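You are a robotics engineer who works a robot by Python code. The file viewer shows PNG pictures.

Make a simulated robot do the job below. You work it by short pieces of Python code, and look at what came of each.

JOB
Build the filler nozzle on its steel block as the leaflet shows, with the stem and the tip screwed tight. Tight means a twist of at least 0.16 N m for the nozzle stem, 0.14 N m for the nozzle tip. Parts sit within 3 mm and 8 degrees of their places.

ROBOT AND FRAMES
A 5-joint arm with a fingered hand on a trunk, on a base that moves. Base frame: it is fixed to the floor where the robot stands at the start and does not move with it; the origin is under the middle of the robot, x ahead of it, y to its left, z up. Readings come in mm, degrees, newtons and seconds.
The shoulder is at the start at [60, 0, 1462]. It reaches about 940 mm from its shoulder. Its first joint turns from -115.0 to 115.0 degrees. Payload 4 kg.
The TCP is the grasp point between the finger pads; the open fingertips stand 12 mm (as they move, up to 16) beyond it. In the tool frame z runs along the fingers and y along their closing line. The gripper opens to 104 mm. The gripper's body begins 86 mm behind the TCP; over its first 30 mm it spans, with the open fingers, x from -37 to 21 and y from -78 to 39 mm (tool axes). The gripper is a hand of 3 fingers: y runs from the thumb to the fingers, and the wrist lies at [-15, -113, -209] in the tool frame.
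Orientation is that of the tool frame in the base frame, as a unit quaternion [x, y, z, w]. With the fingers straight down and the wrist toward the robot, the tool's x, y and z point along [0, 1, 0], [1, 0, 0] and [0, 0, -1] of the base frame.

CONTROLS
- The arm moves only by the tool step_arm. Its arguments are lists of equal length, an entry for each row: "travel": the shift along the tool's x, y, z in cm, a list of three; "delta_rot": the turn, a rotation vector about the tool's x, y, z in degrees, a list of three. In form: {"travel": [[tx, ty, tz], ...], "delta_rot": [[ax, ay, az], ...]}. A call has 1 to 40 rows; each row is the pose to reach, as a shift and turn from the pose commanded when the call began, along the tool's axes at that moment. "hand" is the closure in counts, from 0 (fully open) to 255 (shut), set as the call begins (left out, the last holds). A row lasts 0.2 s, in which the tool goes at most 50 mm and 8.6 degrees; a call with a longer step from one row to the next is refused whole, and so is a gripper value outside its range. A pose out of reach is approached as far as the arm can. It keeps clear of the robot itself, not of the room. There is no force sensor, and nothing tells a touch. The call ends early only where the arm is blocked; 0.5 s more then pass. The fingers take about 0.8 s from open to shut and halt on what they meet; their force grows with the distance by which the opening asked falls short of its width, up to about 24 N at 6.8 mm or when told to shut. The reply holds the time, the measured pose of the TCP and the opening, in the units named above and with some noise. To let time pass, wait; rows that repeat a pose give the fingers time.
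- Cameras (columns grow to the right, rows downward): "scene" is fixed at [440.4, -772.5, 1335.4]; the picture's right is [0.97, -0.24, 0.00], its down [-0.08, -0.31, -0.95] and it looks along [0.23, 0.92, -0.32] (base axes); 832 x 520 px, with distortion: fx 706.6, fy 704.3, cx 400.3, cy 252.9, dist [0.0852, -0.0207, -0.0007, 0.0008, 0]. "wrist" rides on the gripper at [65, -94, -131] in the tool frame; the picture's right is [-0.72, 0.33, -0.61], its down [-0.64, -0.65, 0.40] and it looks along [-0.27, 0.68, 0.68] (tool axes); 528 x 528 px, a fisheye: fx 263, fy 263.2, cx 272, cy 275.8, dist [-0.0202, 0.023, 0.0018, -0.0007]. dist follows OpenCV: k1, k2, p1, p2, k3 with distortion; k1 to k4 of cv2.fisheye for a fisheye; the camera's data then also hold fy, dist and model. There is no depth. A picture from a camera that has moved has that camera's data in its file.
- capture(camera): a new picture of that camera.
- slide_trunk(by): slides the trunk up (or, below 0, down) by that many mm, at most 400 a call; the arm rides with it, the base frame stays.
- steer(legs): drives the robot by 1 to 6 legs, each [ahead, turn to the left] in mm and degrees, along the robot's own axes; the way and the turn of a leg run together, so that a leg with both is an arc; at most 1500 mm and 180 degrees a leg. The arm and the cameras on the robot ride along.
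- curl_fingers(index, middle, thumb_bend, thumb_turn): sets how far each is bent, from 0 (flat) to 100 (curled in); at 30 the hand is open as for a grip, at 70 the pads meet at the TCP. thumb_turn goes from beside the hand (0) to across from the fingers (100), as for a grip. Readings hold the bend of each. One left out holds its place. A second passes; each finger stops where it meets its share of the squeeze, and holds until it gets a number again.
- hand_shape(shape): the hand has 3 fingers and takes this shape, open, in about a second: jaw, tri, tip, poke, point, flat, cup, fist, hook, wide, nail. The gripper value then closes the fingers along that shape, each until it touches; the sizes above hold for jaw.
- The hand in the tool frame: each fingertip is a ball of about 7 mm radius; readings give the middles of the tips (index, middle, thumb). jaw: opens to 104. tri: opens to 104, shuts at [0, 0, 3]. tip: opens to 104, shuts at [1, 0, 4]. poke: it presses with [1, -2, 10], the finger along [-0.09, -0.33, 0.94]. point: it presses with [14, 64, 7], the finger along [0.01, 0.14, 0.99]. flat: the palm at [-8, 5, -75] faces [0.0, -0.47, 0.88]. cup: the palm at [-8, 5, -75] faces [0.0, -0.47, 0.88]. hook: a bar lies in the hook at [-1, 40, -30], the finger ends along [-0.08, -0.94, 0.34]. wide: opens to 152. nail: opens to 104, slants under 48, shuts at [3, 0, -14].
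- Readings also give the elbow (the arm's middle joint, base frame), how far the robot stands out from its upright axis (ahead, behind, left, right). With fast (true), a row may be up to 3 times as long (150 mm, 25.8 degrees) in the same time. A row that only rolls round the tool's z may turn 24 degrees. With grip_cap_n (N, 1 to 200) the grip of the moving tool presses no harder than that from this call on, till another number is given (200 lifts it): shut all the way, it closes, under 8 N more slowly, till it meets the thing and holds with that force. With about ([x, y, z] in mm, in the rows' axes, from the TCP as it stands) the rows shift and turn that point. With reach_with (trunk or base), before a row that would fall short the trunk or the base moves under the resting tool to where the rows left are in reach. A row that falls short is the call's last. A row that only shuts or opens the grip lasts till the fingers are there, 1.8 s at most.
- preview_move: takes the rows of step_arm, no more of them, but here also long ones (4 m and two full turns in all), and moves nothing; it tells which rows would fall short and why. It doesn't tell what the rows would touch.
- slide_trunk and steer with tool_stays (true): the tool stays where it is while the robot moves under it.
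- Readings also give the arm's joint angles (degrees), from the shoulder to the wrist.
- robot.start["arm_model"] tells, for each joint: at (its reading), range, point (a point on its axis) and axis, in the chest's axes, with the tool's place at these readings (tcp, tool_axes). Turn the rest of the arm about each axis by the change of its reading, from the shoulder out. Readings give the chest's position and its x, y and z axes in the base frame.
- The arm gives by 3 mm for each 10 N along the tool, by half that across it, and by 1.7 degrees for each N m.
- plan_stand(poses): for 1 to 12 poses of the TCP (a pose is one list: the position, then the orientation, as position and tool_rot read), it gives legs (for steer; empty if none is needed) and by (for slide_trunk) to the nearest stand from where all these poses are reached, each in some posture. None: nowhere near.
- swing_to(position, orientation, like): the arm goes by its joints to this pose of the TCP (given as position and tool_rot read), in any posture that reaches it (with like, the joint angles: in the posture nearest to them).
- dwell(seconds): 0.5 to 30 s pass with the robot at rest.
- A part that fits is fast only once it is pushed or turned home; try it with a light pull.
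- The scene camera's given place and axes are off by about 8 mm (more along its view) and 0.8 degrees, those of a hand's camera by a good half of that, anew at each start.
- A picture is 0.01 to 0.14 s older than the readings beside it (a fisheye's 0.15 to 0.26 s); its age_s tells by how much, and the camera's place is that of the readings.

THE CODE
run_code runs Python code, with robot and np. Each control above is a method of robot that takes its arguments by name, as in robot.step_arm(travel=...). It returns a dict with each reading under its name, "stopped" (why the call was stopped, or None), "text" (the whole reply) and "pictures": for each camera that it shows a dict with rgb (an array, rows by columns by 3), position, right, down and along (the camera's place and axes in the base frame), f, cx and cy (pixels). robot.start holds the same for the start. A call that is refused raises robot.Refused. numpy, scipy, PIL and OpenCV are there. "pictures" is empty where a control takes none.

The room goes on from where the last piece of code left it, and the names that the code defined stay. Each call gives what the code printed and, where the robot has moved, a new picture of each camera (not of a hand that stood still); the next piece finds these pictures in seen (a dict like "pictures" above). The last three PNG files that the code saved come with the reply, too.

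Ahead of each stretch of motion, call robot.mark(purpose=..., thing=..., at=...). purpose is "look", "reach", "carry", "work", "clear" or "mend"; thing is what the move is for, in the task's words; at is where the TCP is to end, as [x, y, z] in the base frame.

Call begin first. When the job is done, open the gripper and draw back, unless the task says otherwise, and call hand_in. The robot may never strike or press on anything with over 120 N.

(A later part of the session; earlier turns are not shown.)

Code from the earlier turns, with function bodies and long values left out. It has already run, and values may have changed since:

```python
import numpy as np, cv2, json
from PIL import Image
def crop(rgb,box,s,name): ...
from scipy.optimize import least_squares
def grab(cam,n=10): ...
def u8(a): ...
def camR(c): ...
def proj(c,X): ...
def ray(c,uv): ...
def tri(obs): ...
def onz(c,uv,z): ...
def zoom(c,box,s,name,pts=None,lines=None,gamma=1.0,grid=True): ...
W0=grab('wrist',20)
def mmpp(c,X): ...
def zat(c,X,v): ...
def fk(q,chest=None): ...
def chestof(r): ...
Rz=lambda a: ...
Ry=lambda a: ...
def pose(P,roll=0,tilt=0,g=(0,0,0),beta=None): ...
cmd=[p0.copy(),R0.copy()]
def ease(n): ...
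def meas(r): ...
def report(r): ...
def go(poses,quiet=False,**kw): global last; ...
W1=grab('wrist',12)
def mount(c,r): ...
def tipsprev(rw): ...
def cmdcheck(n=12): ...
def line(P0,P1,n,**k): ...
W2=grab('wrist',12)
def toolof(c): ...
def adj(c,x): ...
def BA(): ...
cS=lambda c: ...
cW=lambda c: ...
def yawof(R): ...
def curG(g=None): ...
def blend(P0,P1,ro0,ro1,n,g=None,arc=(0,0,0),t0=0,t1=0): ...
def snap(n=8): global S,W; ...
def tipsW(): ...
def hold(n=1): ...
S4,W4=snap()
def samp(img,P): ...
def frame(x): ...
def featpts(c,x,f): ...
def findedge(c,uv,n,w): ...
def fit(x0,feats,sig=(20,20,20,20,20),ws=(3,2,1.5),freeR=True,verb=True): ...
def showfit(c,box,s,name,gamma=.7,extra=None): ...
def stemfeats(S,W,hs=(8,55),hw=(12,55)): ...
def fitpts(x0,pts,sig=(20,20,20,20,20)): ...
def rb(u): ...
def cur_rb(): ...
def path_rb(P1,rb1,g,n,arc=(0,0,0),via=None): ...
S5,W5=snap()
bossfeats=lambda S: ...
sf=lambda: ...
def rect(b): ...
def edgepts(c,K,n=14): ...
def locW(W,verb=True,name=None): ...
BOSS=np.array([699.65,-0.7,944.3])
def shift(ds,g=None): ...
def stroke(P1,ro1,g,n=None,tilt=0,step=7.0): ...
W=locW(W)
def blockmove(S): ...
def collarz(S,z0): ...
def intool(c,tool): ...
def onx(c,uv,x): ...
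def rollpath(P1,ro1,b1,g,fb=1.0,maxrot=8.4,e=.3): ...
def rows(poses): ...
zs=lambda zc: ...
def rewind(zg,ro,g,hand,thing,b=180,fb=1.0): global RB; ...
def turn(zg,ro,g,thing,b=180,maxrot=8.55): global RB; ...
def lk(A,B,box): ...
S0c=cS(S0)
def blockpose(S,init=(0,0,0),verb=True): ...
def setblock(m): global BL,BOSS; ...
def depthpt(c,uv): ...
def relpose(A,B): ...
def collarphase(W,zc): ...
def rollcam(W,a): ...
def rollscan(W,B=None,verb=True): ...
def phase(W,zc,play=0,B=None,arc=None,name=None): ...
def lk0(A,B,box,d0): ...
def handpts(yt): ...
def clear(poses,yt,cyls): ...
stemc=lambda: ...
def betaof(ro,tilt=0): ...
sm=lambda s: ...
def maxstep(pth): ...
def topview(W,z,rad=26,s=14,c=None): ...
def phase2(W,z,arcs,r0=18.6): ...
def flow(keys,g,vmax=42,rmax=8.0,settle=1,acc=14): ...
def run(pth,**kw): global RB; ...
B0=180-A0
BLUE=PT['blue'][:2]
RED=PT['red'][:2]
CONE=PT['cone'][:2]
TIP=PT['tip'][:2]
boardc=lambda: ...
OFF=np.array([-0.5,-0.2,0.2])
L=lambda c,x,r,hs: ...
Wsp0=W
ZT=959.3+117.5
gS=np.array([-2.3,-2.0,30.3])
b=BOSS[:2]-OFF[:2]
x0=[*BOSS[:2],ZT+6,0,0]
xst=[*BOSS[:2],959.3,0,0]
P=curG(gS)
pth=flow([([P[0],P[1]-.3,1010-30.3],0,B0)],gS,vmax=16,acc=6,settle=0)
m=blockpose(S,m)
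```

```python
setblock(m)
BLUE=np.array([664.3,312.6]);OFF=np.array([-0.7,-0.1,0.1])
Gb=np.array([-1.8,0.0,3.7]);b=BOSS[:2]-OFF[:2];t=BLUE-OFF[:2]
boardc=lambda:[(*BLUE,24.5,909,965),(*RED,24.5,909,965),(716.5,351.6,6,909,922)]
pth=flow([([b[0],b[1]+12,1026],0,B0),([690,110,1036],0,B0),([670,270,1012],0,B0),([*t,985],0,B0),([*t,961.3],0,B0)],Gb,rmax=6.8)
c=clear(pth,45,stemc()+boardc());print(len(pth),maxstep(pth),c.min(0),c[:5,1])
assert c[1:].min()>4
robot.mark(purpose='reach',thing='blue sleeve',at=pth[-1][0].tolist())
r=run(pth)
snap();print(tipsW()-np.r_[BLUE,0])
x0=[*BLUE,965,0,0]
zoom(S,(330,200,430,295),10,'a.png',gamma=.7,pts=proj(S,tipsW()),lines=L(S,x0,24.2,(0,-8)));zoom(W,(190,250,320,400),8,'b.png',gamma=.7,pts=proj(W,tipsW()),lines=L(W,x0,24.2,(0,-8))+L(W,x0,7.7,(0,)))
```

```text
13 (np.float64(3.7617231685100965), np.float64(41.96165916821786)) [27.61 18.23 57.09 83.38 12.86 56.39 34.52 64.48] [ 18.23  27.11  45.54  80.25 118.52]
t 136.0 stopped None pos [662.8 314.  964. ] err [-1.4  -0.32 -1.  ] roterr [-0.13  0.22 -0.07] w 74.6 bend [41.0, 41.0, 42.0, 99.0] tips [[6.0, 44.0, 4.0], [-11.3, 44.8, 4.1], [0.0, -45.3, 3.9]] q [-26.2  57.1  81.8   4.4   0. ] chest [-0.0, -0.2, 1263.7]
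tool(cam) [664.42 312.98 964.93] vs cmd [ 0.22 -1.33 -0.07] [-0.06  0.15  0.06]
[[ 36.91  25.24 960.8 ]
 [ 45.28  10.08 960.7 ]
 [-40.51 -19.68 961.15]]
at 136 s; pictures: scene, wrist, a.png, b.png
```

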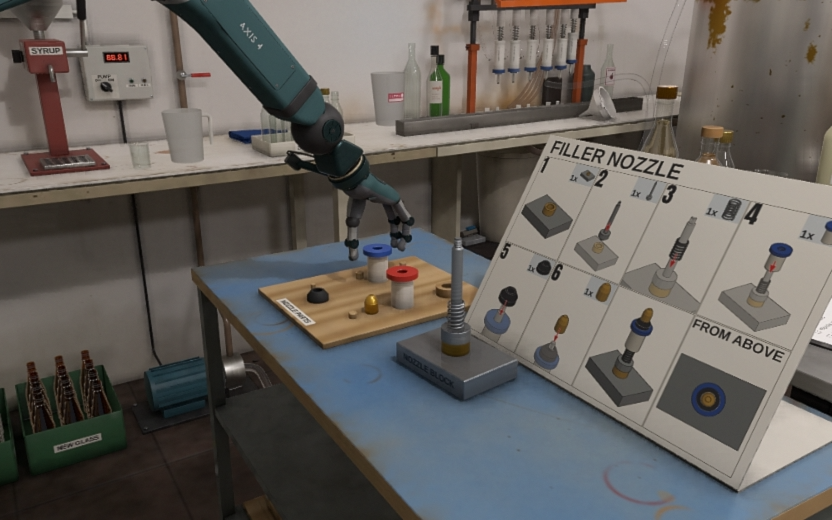

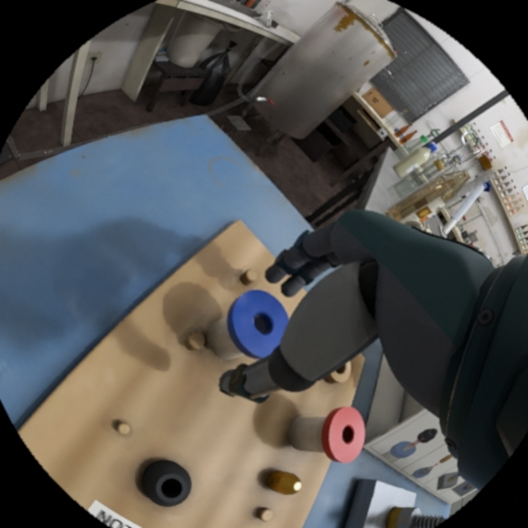

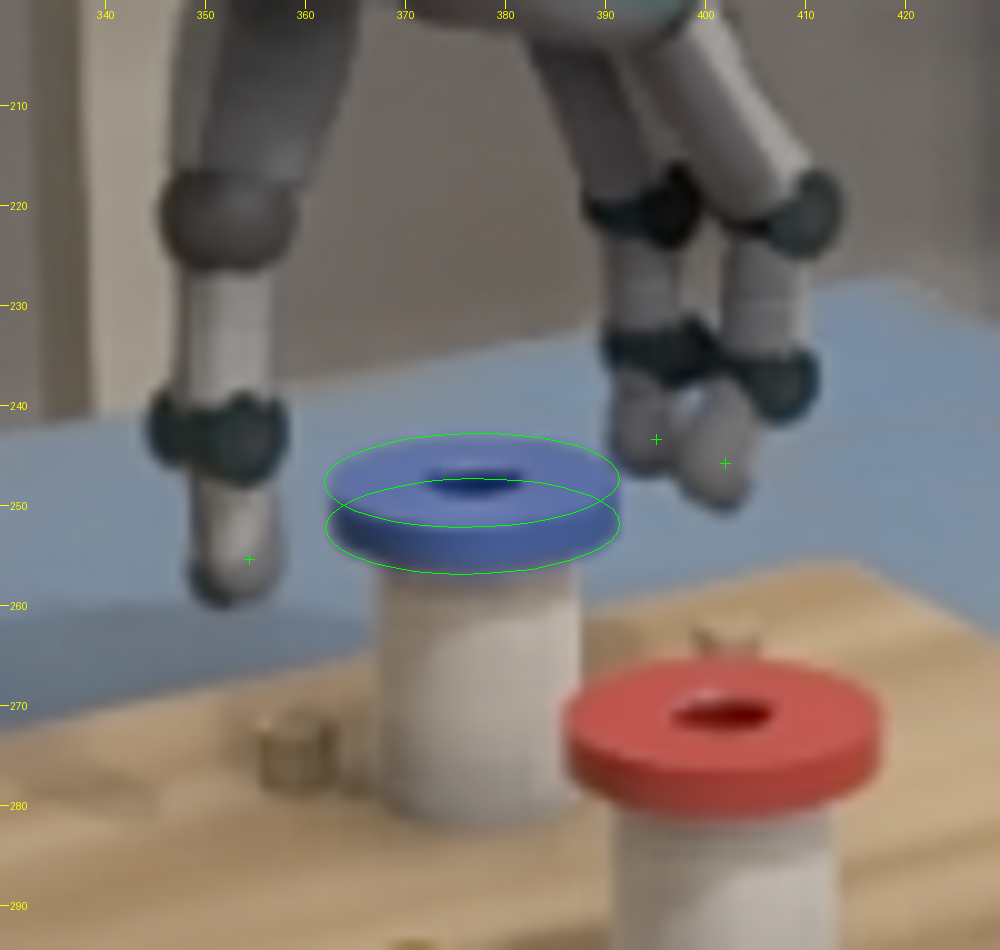

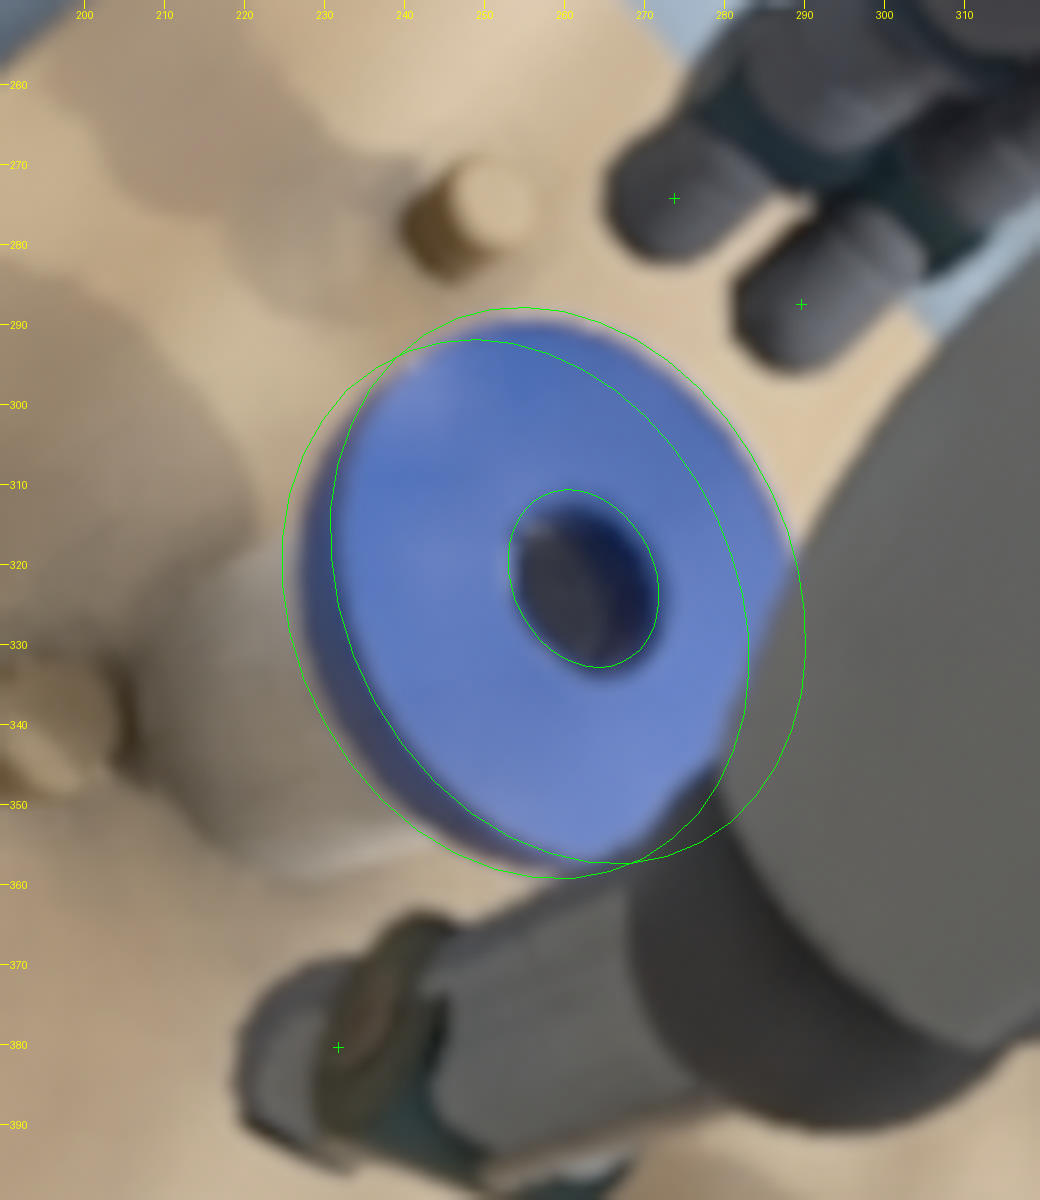

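```python
r=go(hold(),hand=255,grip_cap_n=9)
def axis_from_tips(r):
    T=np.array(r['fingertips'])[:,:2]
    s=least_squares(lambda x:np.r_[np.linalg.norm(T-x[:2],axis=1)-x[2],(x[0]+2.3)/1.0],[-2,0,20]);return s.x
a=axis_from_tips(r);print(a)
assert 27<a[2]<33
gL=np.array([a[0],a[1],55.6]);b=BOSS[:2]-OFF[:2];P=curG(gL)
pth=flow([(P+[0,0,45],0,B0),([676,235,1040],0,B0),([694,60,1098],0,B0),([*b,ZT+7],0,B0)],gL,rmax=6.8,acc=9)
print(len(pth),maxstep(pth),[np.round(p+R@gL).tolist() for p,R in pth])
robot.mark(purpose='carry',thing='blue sleeve',at=[*b,1047])
r=run(pth)
snap(12)
x0=[*BOSS[:2],ZT+7,0,0];xst=[*BOSS[:2],959.3,0,0]
zoom(S,(410,160,510,270),10,'a.png',gamma=.7,lines=L(S,x0,17,(0,))+L(S,x0,24,(48,56))+L(S,xst,5,(117.5,))+L(S,xst,7,(104,)));zoom(W,(140,280,300,400),8,'b.png',gamma=.7,lines=L(W,x0,17,(0,))+L(W,x0,24,(56,))+L(W,xst,5,(117.5,))+L(W,xst,7,(104,33))+L(W,xst,18.6,(0,)))
```

```text
t 137.9 stopped None pos [662.8 313.8 964.4] err [-1.4  -0.52 -0.6 ] roterr [-0.13  0.22 -0.07] w 41.4 bend [55.0, 56.0, 53.0, 100.0] tips [[6.1, 25.7, 3.7], [-10.2, 26.5, 4.1], [-0.7, -30.6, 2.8]] q [-26.2  57.   81.8   4.4   0. ] chest [-0.2, -0.3, 1263.7]
[-2.45 -1.69 28.96]
17 (np.float64(3.2407765772352124), np.float64(40.051593632772665)) [[664.0, 311.0, 918.0], [664.0, 311.0, 934.0], [664.0, 311.0, 958.0], [666.0, 297.0, 987.0], [671.0, 270.0, 1015.0], [676.0, 238.0, 1038.0], [680.0, 203.0, 1057.0], [684.0, 166.0, 1073.0], [687.0, 130.0, 1086.0], [690.0, 97.0, 1094.0], [693.0, 68.0, 1098.0], [696.0, 44.0, 1097.0], [697.0, 25.0, 1093.0], [699.0, 12.0, 1089.0], [700.0, 3.0, 1086.0], [700.0, -2.0, 1084.0], [700.0, -2.0, 1084.0]]
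t 141.5 stopped None pos [ 701.1    0.7 1141.1] err [-0.58 -0.21  1.7 ] roterr [-0.24  0.08  0.11] w 39.0 bend [55.0, 56.0, 53.0, 100.0] tips [[6.1, 25.7, 3.7], [-11.2, 24.7, 4.5], [-0.7, -30.6, 2.8]] q [ 1.2 33.5 92.3 17.4 -0.3] chest [-0.1, -0.4, 1263.7]
tool(cam) [ 701.94    1.31 1140.9 ] vs cmd [0.26 0.4  1.5 ] [-0.12 -0.03  0.27]
at 142 s; pictures: scene, wrist, a.png, b.png
```

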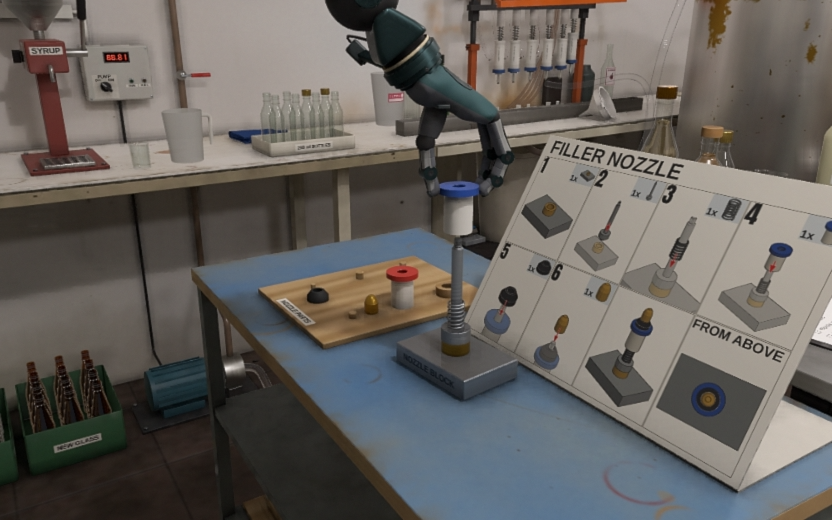

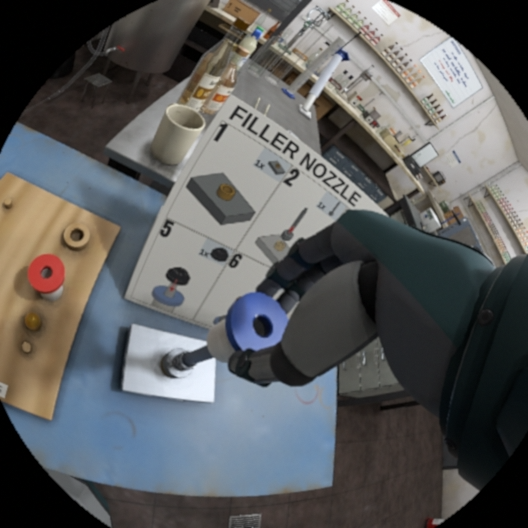

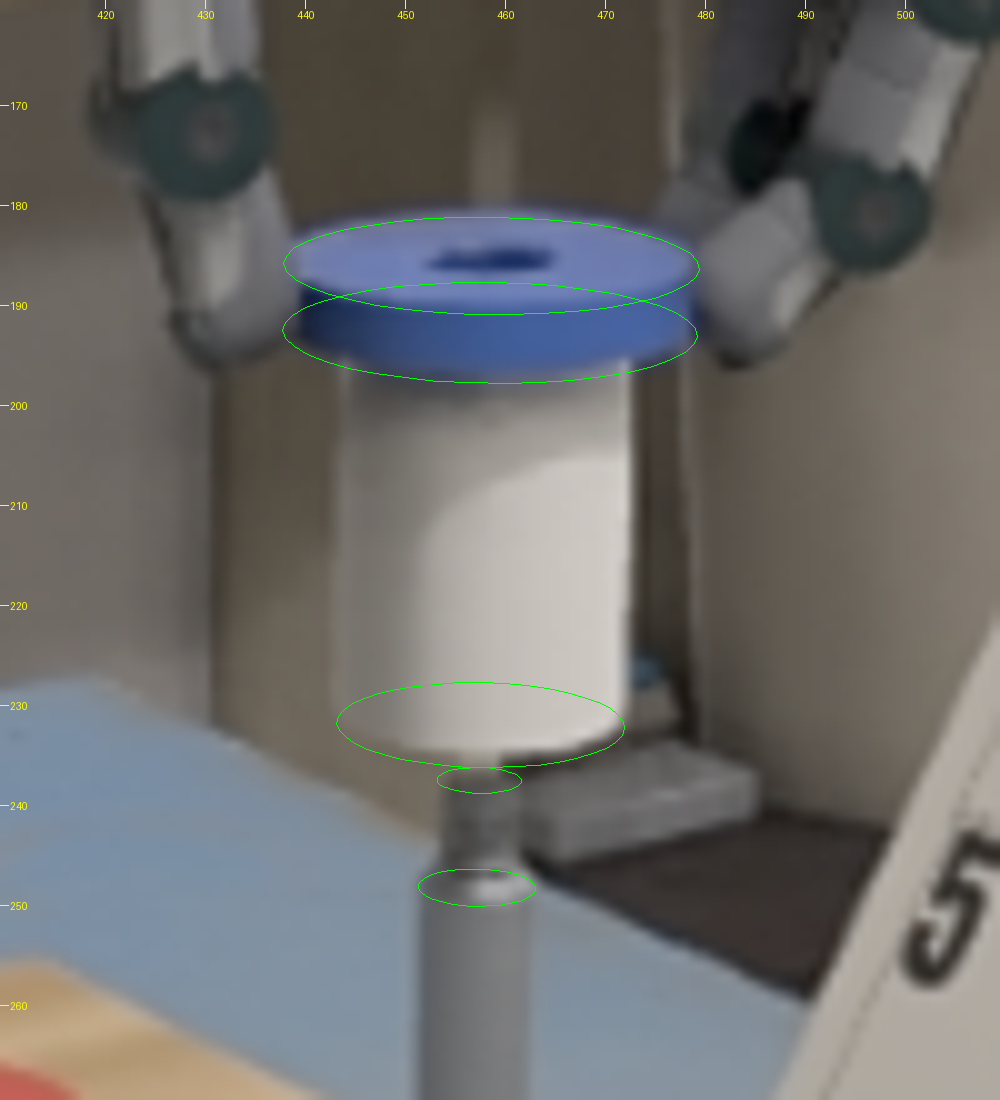

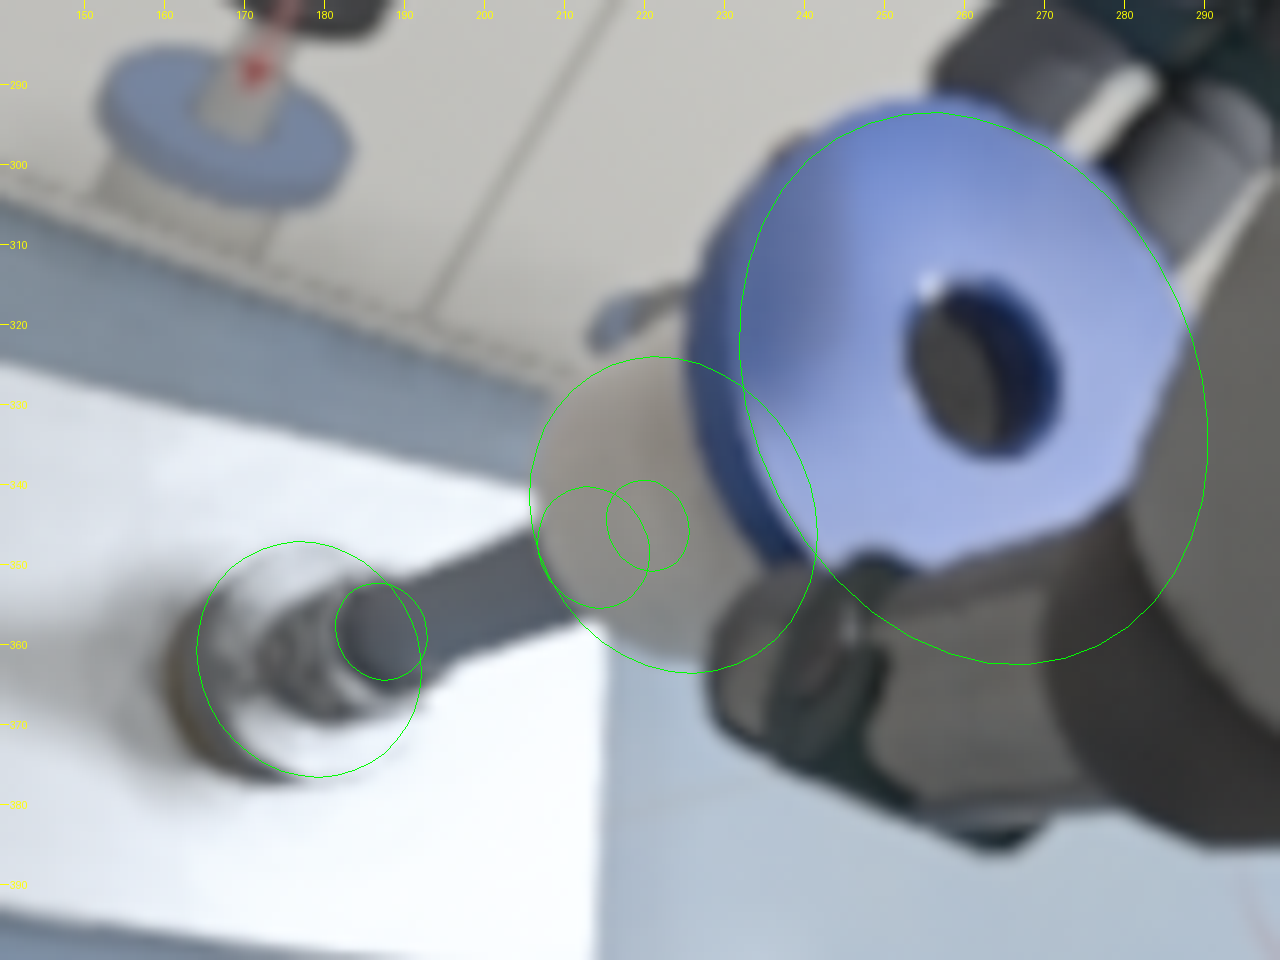

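```python
def stemfit(S,W,hs,hw): return fit([*BOSS[:2],959.3,0,0],[(S,('side',7,*hs,12,(1,-1))),(W,('side',7,*hw,12,(1,-1)))],sig=(3,3,.01,.01,.01),ws=(2,1.5))
xs=stemfit(S,W,(45,98),(45,78))
xl=fit([*BOSS[:2],ZT+8.5,0,0],[(S,('side',16.8,3,40,12,(1,-1))),(S,('rim',16.8,0,-70,70,10)),(S,('rim',23.7,55.5,120,240,10)),(W,('rim',23.7,55.5,-150,50,24)),(W,('rim',7.7,55.5,-180,180,24)),(W,('rim',16.8,0,-90,70,14))],sig=(3,3,3,3,3),ws=(2.5,1.5))
showfit(W,(160,280,300,400),8,'b.png');print(xl[:2]-xs[:2])
```

```text
fit [698.77  -2.63 959.3    0.    -0.  ] dr [-0.25 -0.37] sd [0.07 0.09 0.01 0.01 0.01] rms 0.25990339262247586
fit [ 699.35   -1.04 1085.13   -0.03    0.95] dr [ 0.44  0.   -0.    0.19  0.22 -0.01] sd [0.12 0.17 0.09 0.16 0.2 ] rms 0.3693403506757332
[0.58 1.59]
at 142 s; pictures: b.png
```

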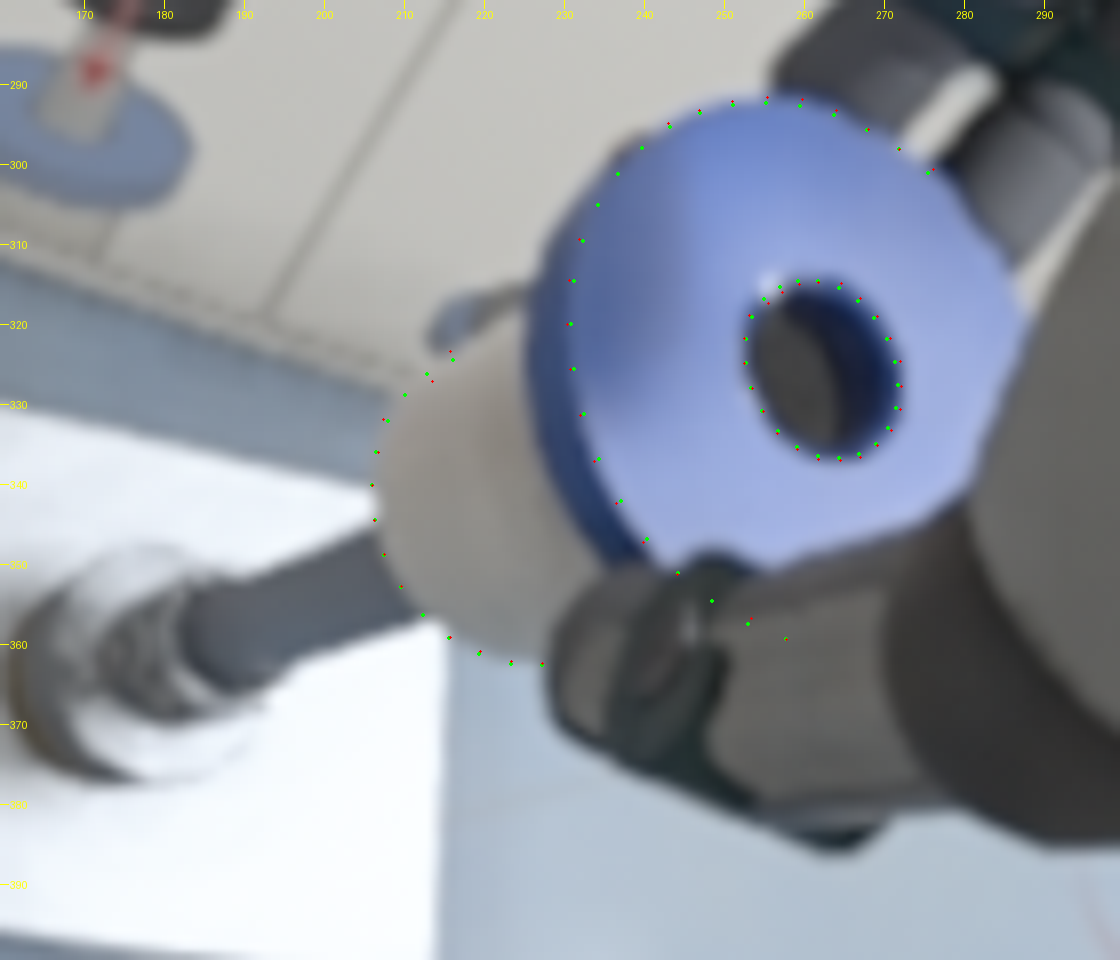

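```python
P=curG(gL)
pth=flow([(P+[-.4,-1.6,-7],0,B0),(P+[-.4,-1.6,-35],0,B0)],gL,vmax=6,acc=4,settle=0)
r=run(pth)
snap()
zoom(S,(410,190,510,300),9,'a.png',gamma=.7);zoom(W,(160,280,300,400),8,'b.png',gamma=.7)
```

```text
t 143.2 stopped None pos [ 701.5   -1.5 1104.9] err [ 0.21 -0.8   0.5 ] roterr [ 0.09  0.08 -0.07] w 39.0 bend [55.0, 56.0, 53.0, 100.0] tips [[6.1, 25.7, 3.7], [-11.2, 24.7, 4.5], [-0.7, -30.6, 2.8]] q [ 1.4 36.6 93.4 13.1  0. ] chest [-0.1, -0.4, 1263.7]
tool(cam) [ 701.3     0.39 1104.76] vs cmd [0.01 1.08 0.36] [0.04 0.07 0.05]
at 143 s; pictures: scene, wrist, a.png, b.png
```

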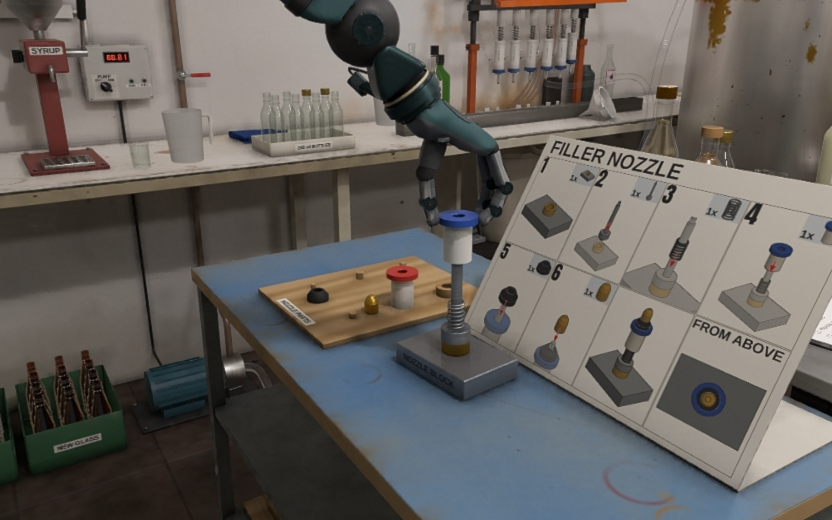

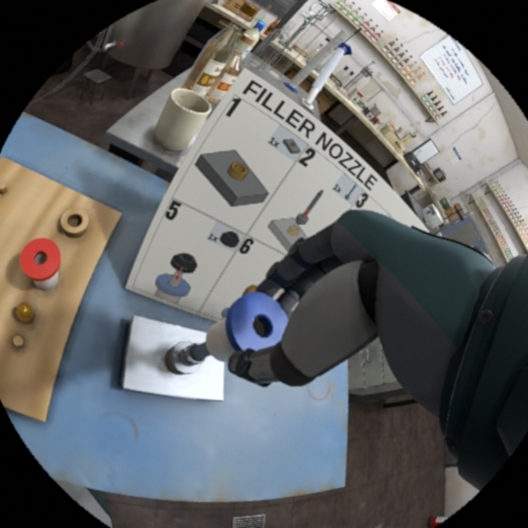

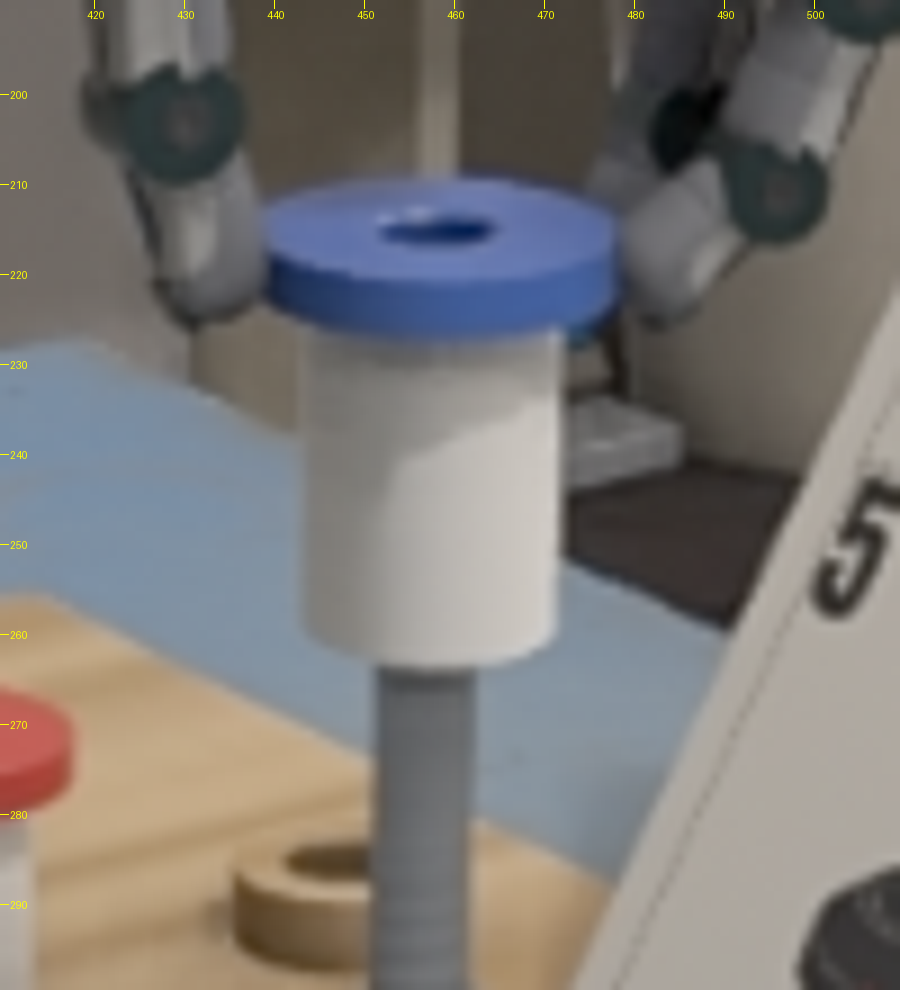

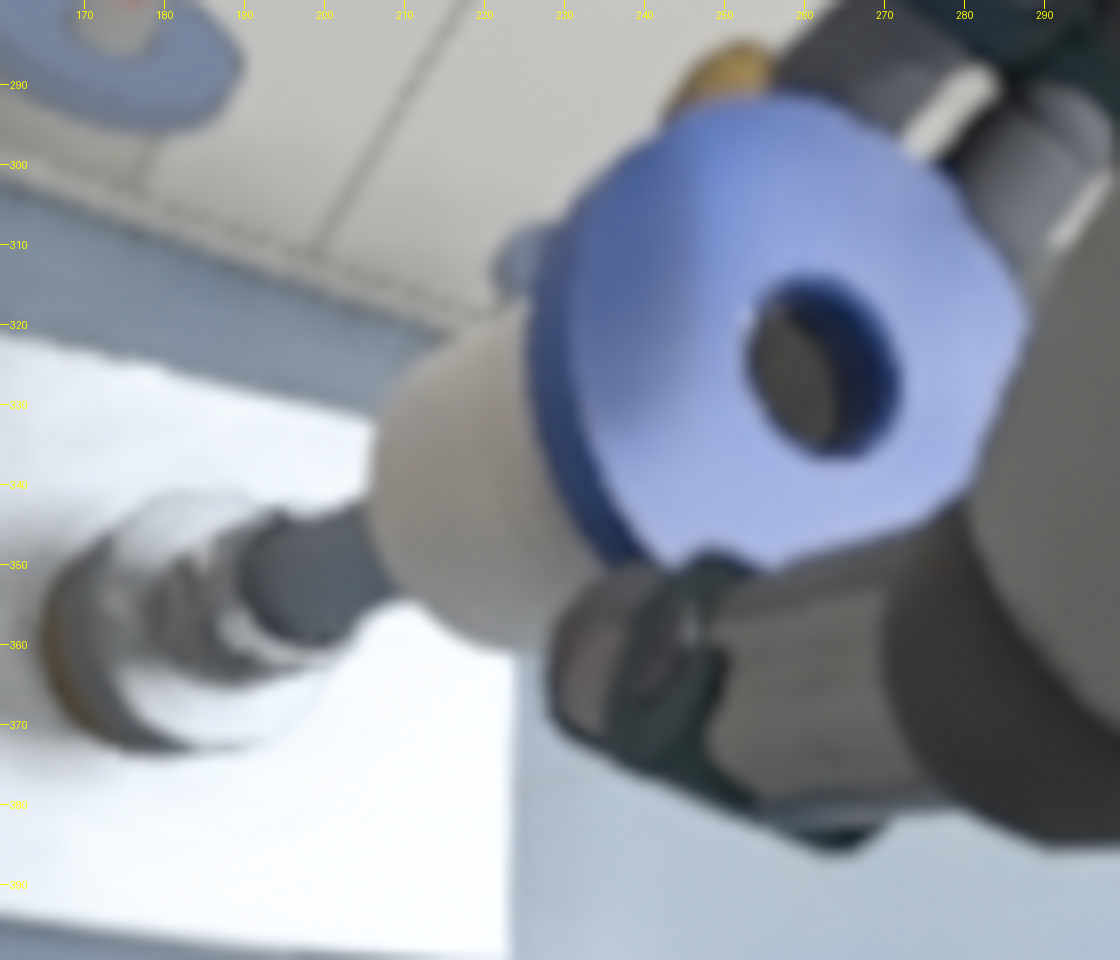

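```python
P=curG(gL)
pth=flow([(P+[0,0,-58.5],0,B0)],gL,vmax=14,acc=5,settle=0)
r=run(pth)
snap()
xl=fit([*BOSS[:2],991,0,0],[(S,('side',16.8,3,40,12,(1,-1))),(S,('rim',16.8,0,-70,70,10))],sig=(.3,.3,3,1,1),ws=(2.5,1.5))
zoom(S,(410,220,510,365),8,'a.png',gamma=.7)
```

```text
t 145.0 stopped None pos [ 701.3   -0.3 1048.7] err [0.01 0.4  2.8 ] roterr [-0.16 -0.16 -0.07] w 40.3 bend [55.0, 57.0, 55.0, 100.0] tips [[6.1, 25.7, 3.7], [-11.0, 24.5, 3.3], [0.7, -31.8, 2.3]] q [ 1.4 42.4 94.   6.5  0. ] chest [-0.3, -0.1, 1263.5]
tool(cam) [ 702.23    0.06 1049.88] vs cmd [0.94 0.75 3.98] [-0.02 -0.15 -0.01]
fit [699.44  -1.66 994.94   0.27  -0.11] dr [ 0.35 -0.  ] sd [0.18 0.3  0.31 0.45 0.9 ] rms 0.23832461544157751
at 145 s; pictures: scene, wrist, a.png
```

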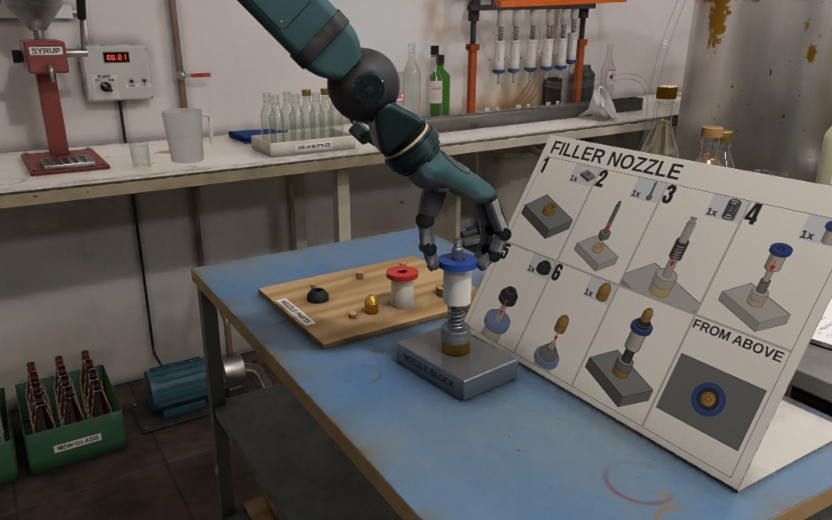

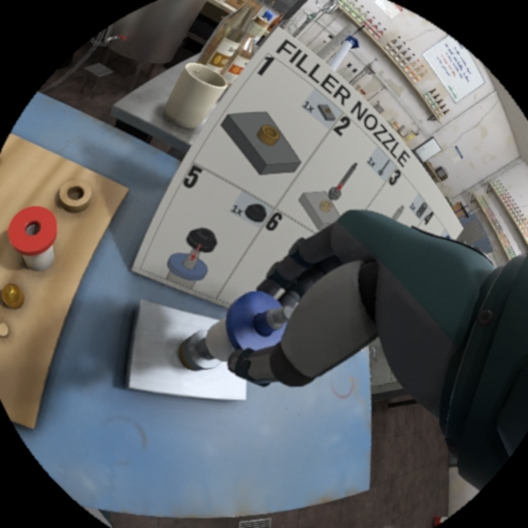

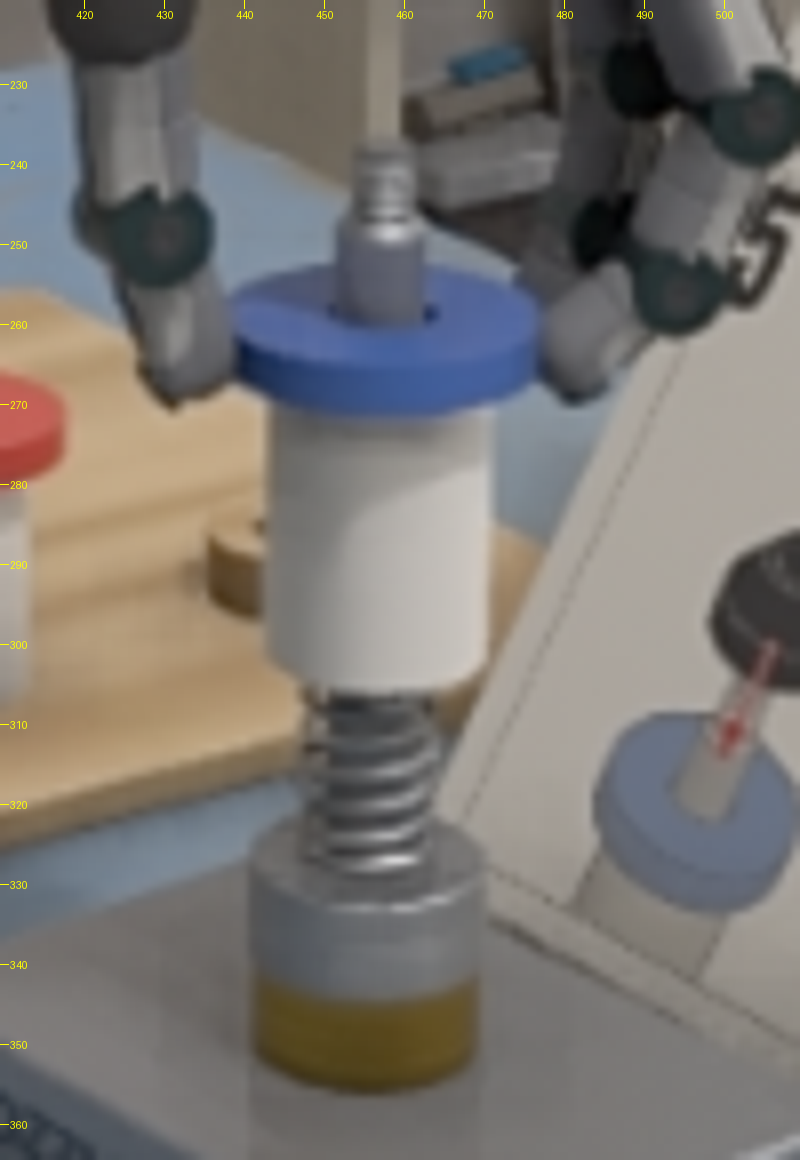

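```python
robot.mark(purpose='clear',thing='blue sleeve',at=cmd[0].tolist())
r=go(hold(),hand=90)
snap();m=blockpose(S,m)
xl=fit([*BOSS[:2],994.5,0,0],[(S,('side',16.8,3,40,12,(1,-1))),(S,('rim',16.8,0,-70,70,10))],sig=(.3,.3,3,1,1),ws=(2.5,1.5))
W1c=cW(W1)
xc=fit([*CONE,909,0,0],[(S0c,('side',17,2,5,3,(1,-1))),(S0c,('rim',17,0,-70,70,10)),(W1c,('rim',17,3,-180,180,30)),(W1c,('rim',7.7,17,-180,180,20))],sig=(3,3,.01,.01,.01),ws=(2,1.5))
xt=fit([*TIP,909,0,0],[(S0c,('side',10.2,2,13,6,(1,-1))),(S0c,('rim',10.2,0,-70,70,10)),(W1c,('side',10.2,2,13,6,(1,-1))),(cW(W2),('side',10.2,2,13,6,(1,-1))),(W5,('side',10.2,2,13,6,(1,-1)))],sig=(3,3,.01,.01,.01),ws=(2,1.5))
im=Image.new('RGB',(1440,1300))
im.paste(zoom(S0c,(302,280,334,308),22,None,gamma=.6,lines=L(S0c,xc,17,(0,7))+L(S0c,xc,10,(17,))),(0,0))
im.paste(zoom(S0c,(356,288,388,318),22,None,gamma=.7,lines=L(S0c,xt,10.2,(0,15))+L(S0c,xt,4,(28,))),(720,0))
im.paste(zoom(W0,(258,292,290,324),19,None,gamma=.6),(0,680))
im.paste(zoom(W5,(52,112,92,152),15,None,gamma=.7,lines=L(W5,xt,10.2,(0,15))+L(W5,xt,4,(28,))),(720,680))
im.save('a.png')
```

```text
t 146.2 stopped None pos [ 701.5   -0.9 1045.1] err [ 0.21 -0.2  -0.8 ] roterr [-0.15  0.   -0.07] w 67.1 bend [44.0, 44.0, 45.0, 99.0] tips [[6.3, 41.1, 3.1], [-10.9, 41.5, 2.6], [-0.2, -41.8, 2.9]] q [ 1.4 42.6 94.1  6.3  0. ] chest [0.2, 0.2, 1263.6]
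tool(cam) [ 701.95   -0.47 1047.76] vs cmd [0.66 0.22 1.87] [ 0.02 -0.05  0.04]
block moved [-0.41 -0.9   0.93] cost 0.3031453250549735
fit [699.4   -1.66 994.98   0.27  -0.04] dr [ 0.35 -0.  ] sd [0.18 0.3  0.31 0.46 0.89] rms 0.2214308137593712
fit [557.38 249.63 909.    -0.     0.  ] dr [-0.17 -0.01  0.36 -1.02] sd [0.11 0.1  0.01 0.01 0.01] rms 0.34034800287168726
fit [627.66 183.   909.    -0.     0.  ] dr [-0.09 -0.01  0.05 -0.05 -0.6 ] sd [0.1  0.12 0.01 0.01 0.01] rms 0.29923036872693365
at 146 s; pictures: scene, wrist, a.png
```

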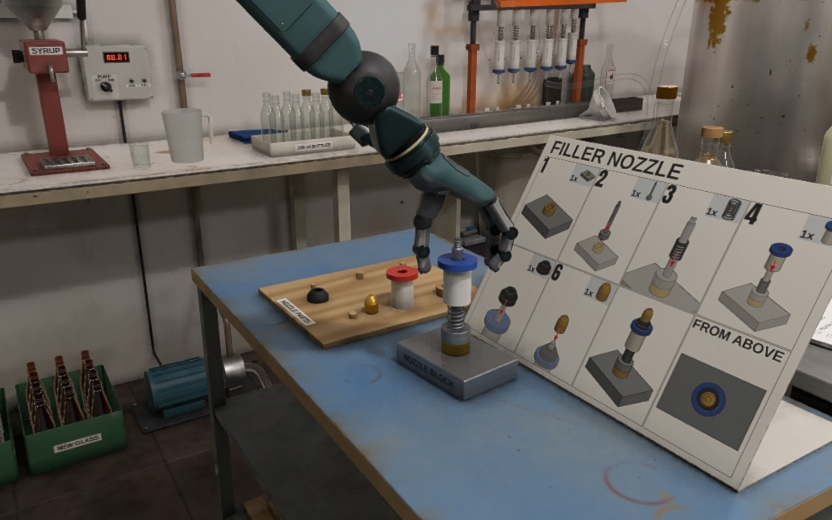

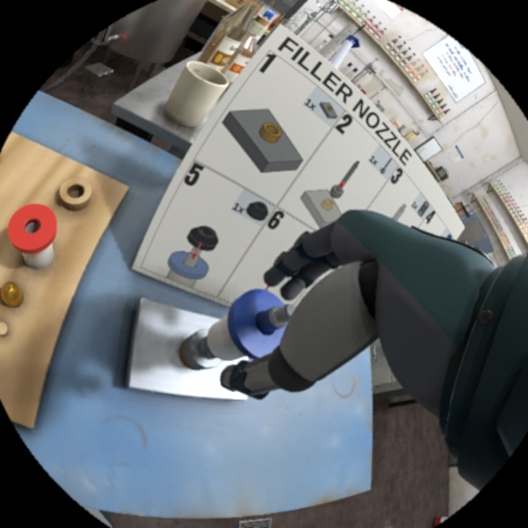

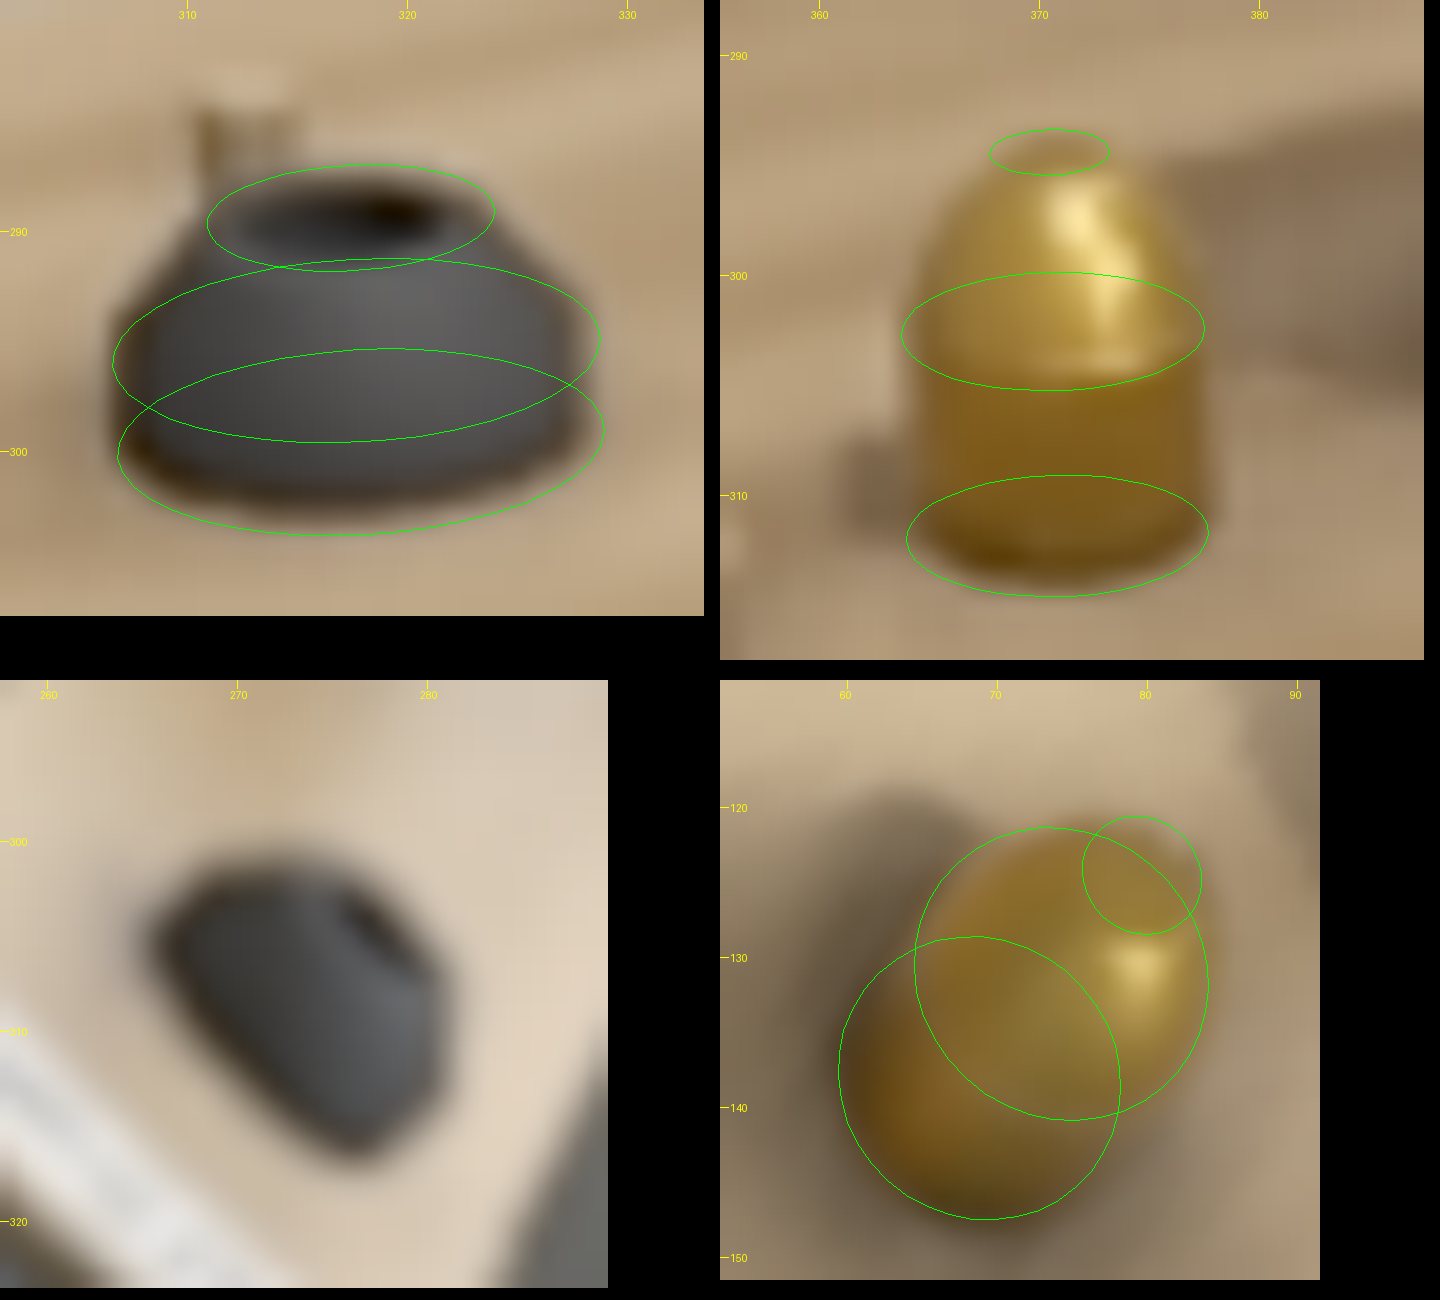

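```python
setblock(m)
CONE=np.array([557.2,249.6]);TIP=np.array([627.8,182.9])
print(onz(W1c,(113.5,314.5),919))
Gk=np.array([-2.0,-0.5,3.7]);b=BOSS[:2]-OFF[:2];t=CONE-OFF[:2]
stackc=lambda:stemc()+[(*BOSS[:2],24,1042,1051),(*BOSS[:2],17,995,1042)]
boardc=lambda:[(*RED,24.5,909,965),(*TIP,10.3,909,938),(597.5,170.4,6.5,909,918),(*CONE,17,909,917),(*CONE,11,909,926),(*onz(W1c,(113.5,314.5),919)[:2],5,909,920)]
pth=flow([([b[0],b[1]+14,1064],0,B0),([680,75,1068],0,B0),([585,215,995],0,B0),([*t,945],0,B0),([*t,918.4],0,B0)],Gk,rmax=6.8)
c=clear(pth,41,stackc()+boardc());print(len(pth),maxstep(pth),c.min(0))
assert c.min()>4
robot.mark(purpose='reach',thing='black cone',at=pth[-1][0].tolist())
r=run(pth)
snap();print(tipsW()-np.r_[CONE,0])
x0=[*CONE,909.5,0,0]
zoom(S,(270,255,365,325),12,'a.png',gamma=.7,pts=proj(S,tipsW()),lines=L(S,x0,17,(0,7.5)));zoom(W,(190,250,320,400),8,'b.png',gamma=.6,pts=proj(W,tipsW()),lines=L(W,x0,17,(0,7.5))+L(W,x0,7.5,(16.5,)))
```

```text
[554.92 298.16 919.  ]
14 (np.float64(3.451018127717163), np.float64(39.64188271894466)) [ 25.54  27.54  89.13 118.2    8.7   18.18  37.16  55.73  75.1   15.96  21.86  31.48  94.76]
t 149.2 stopped None pos [556.7 250.9 921.9] err [-0.8  -0.82 -0.2 ] roterr [-0.09  0.06  0.12] w 67.0 bend [44.0, 44.0, 45.0, 99.0] tips [[6.3, 41.1, 3.1], [-10.9, 41.5, 2.6], [-0.2, -41.8, 2.9]] q [-25.3  50.4 109.3 -16.6  -0.2] chest [0.2, 0.3, 1263.6]
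tool(cam) [557.29 252.04 923.1 ] vs cmd [-0.2   0.32  1.  ] [-0.1  -0.03  0.19]
[[ 34.49  25.81 919.97]
 [ 42.25  10.45 920.5 ]
 [-37.55 -15.73 920.21]]
at 149 s; pictures: scene, wrist, a.png, b.png
```

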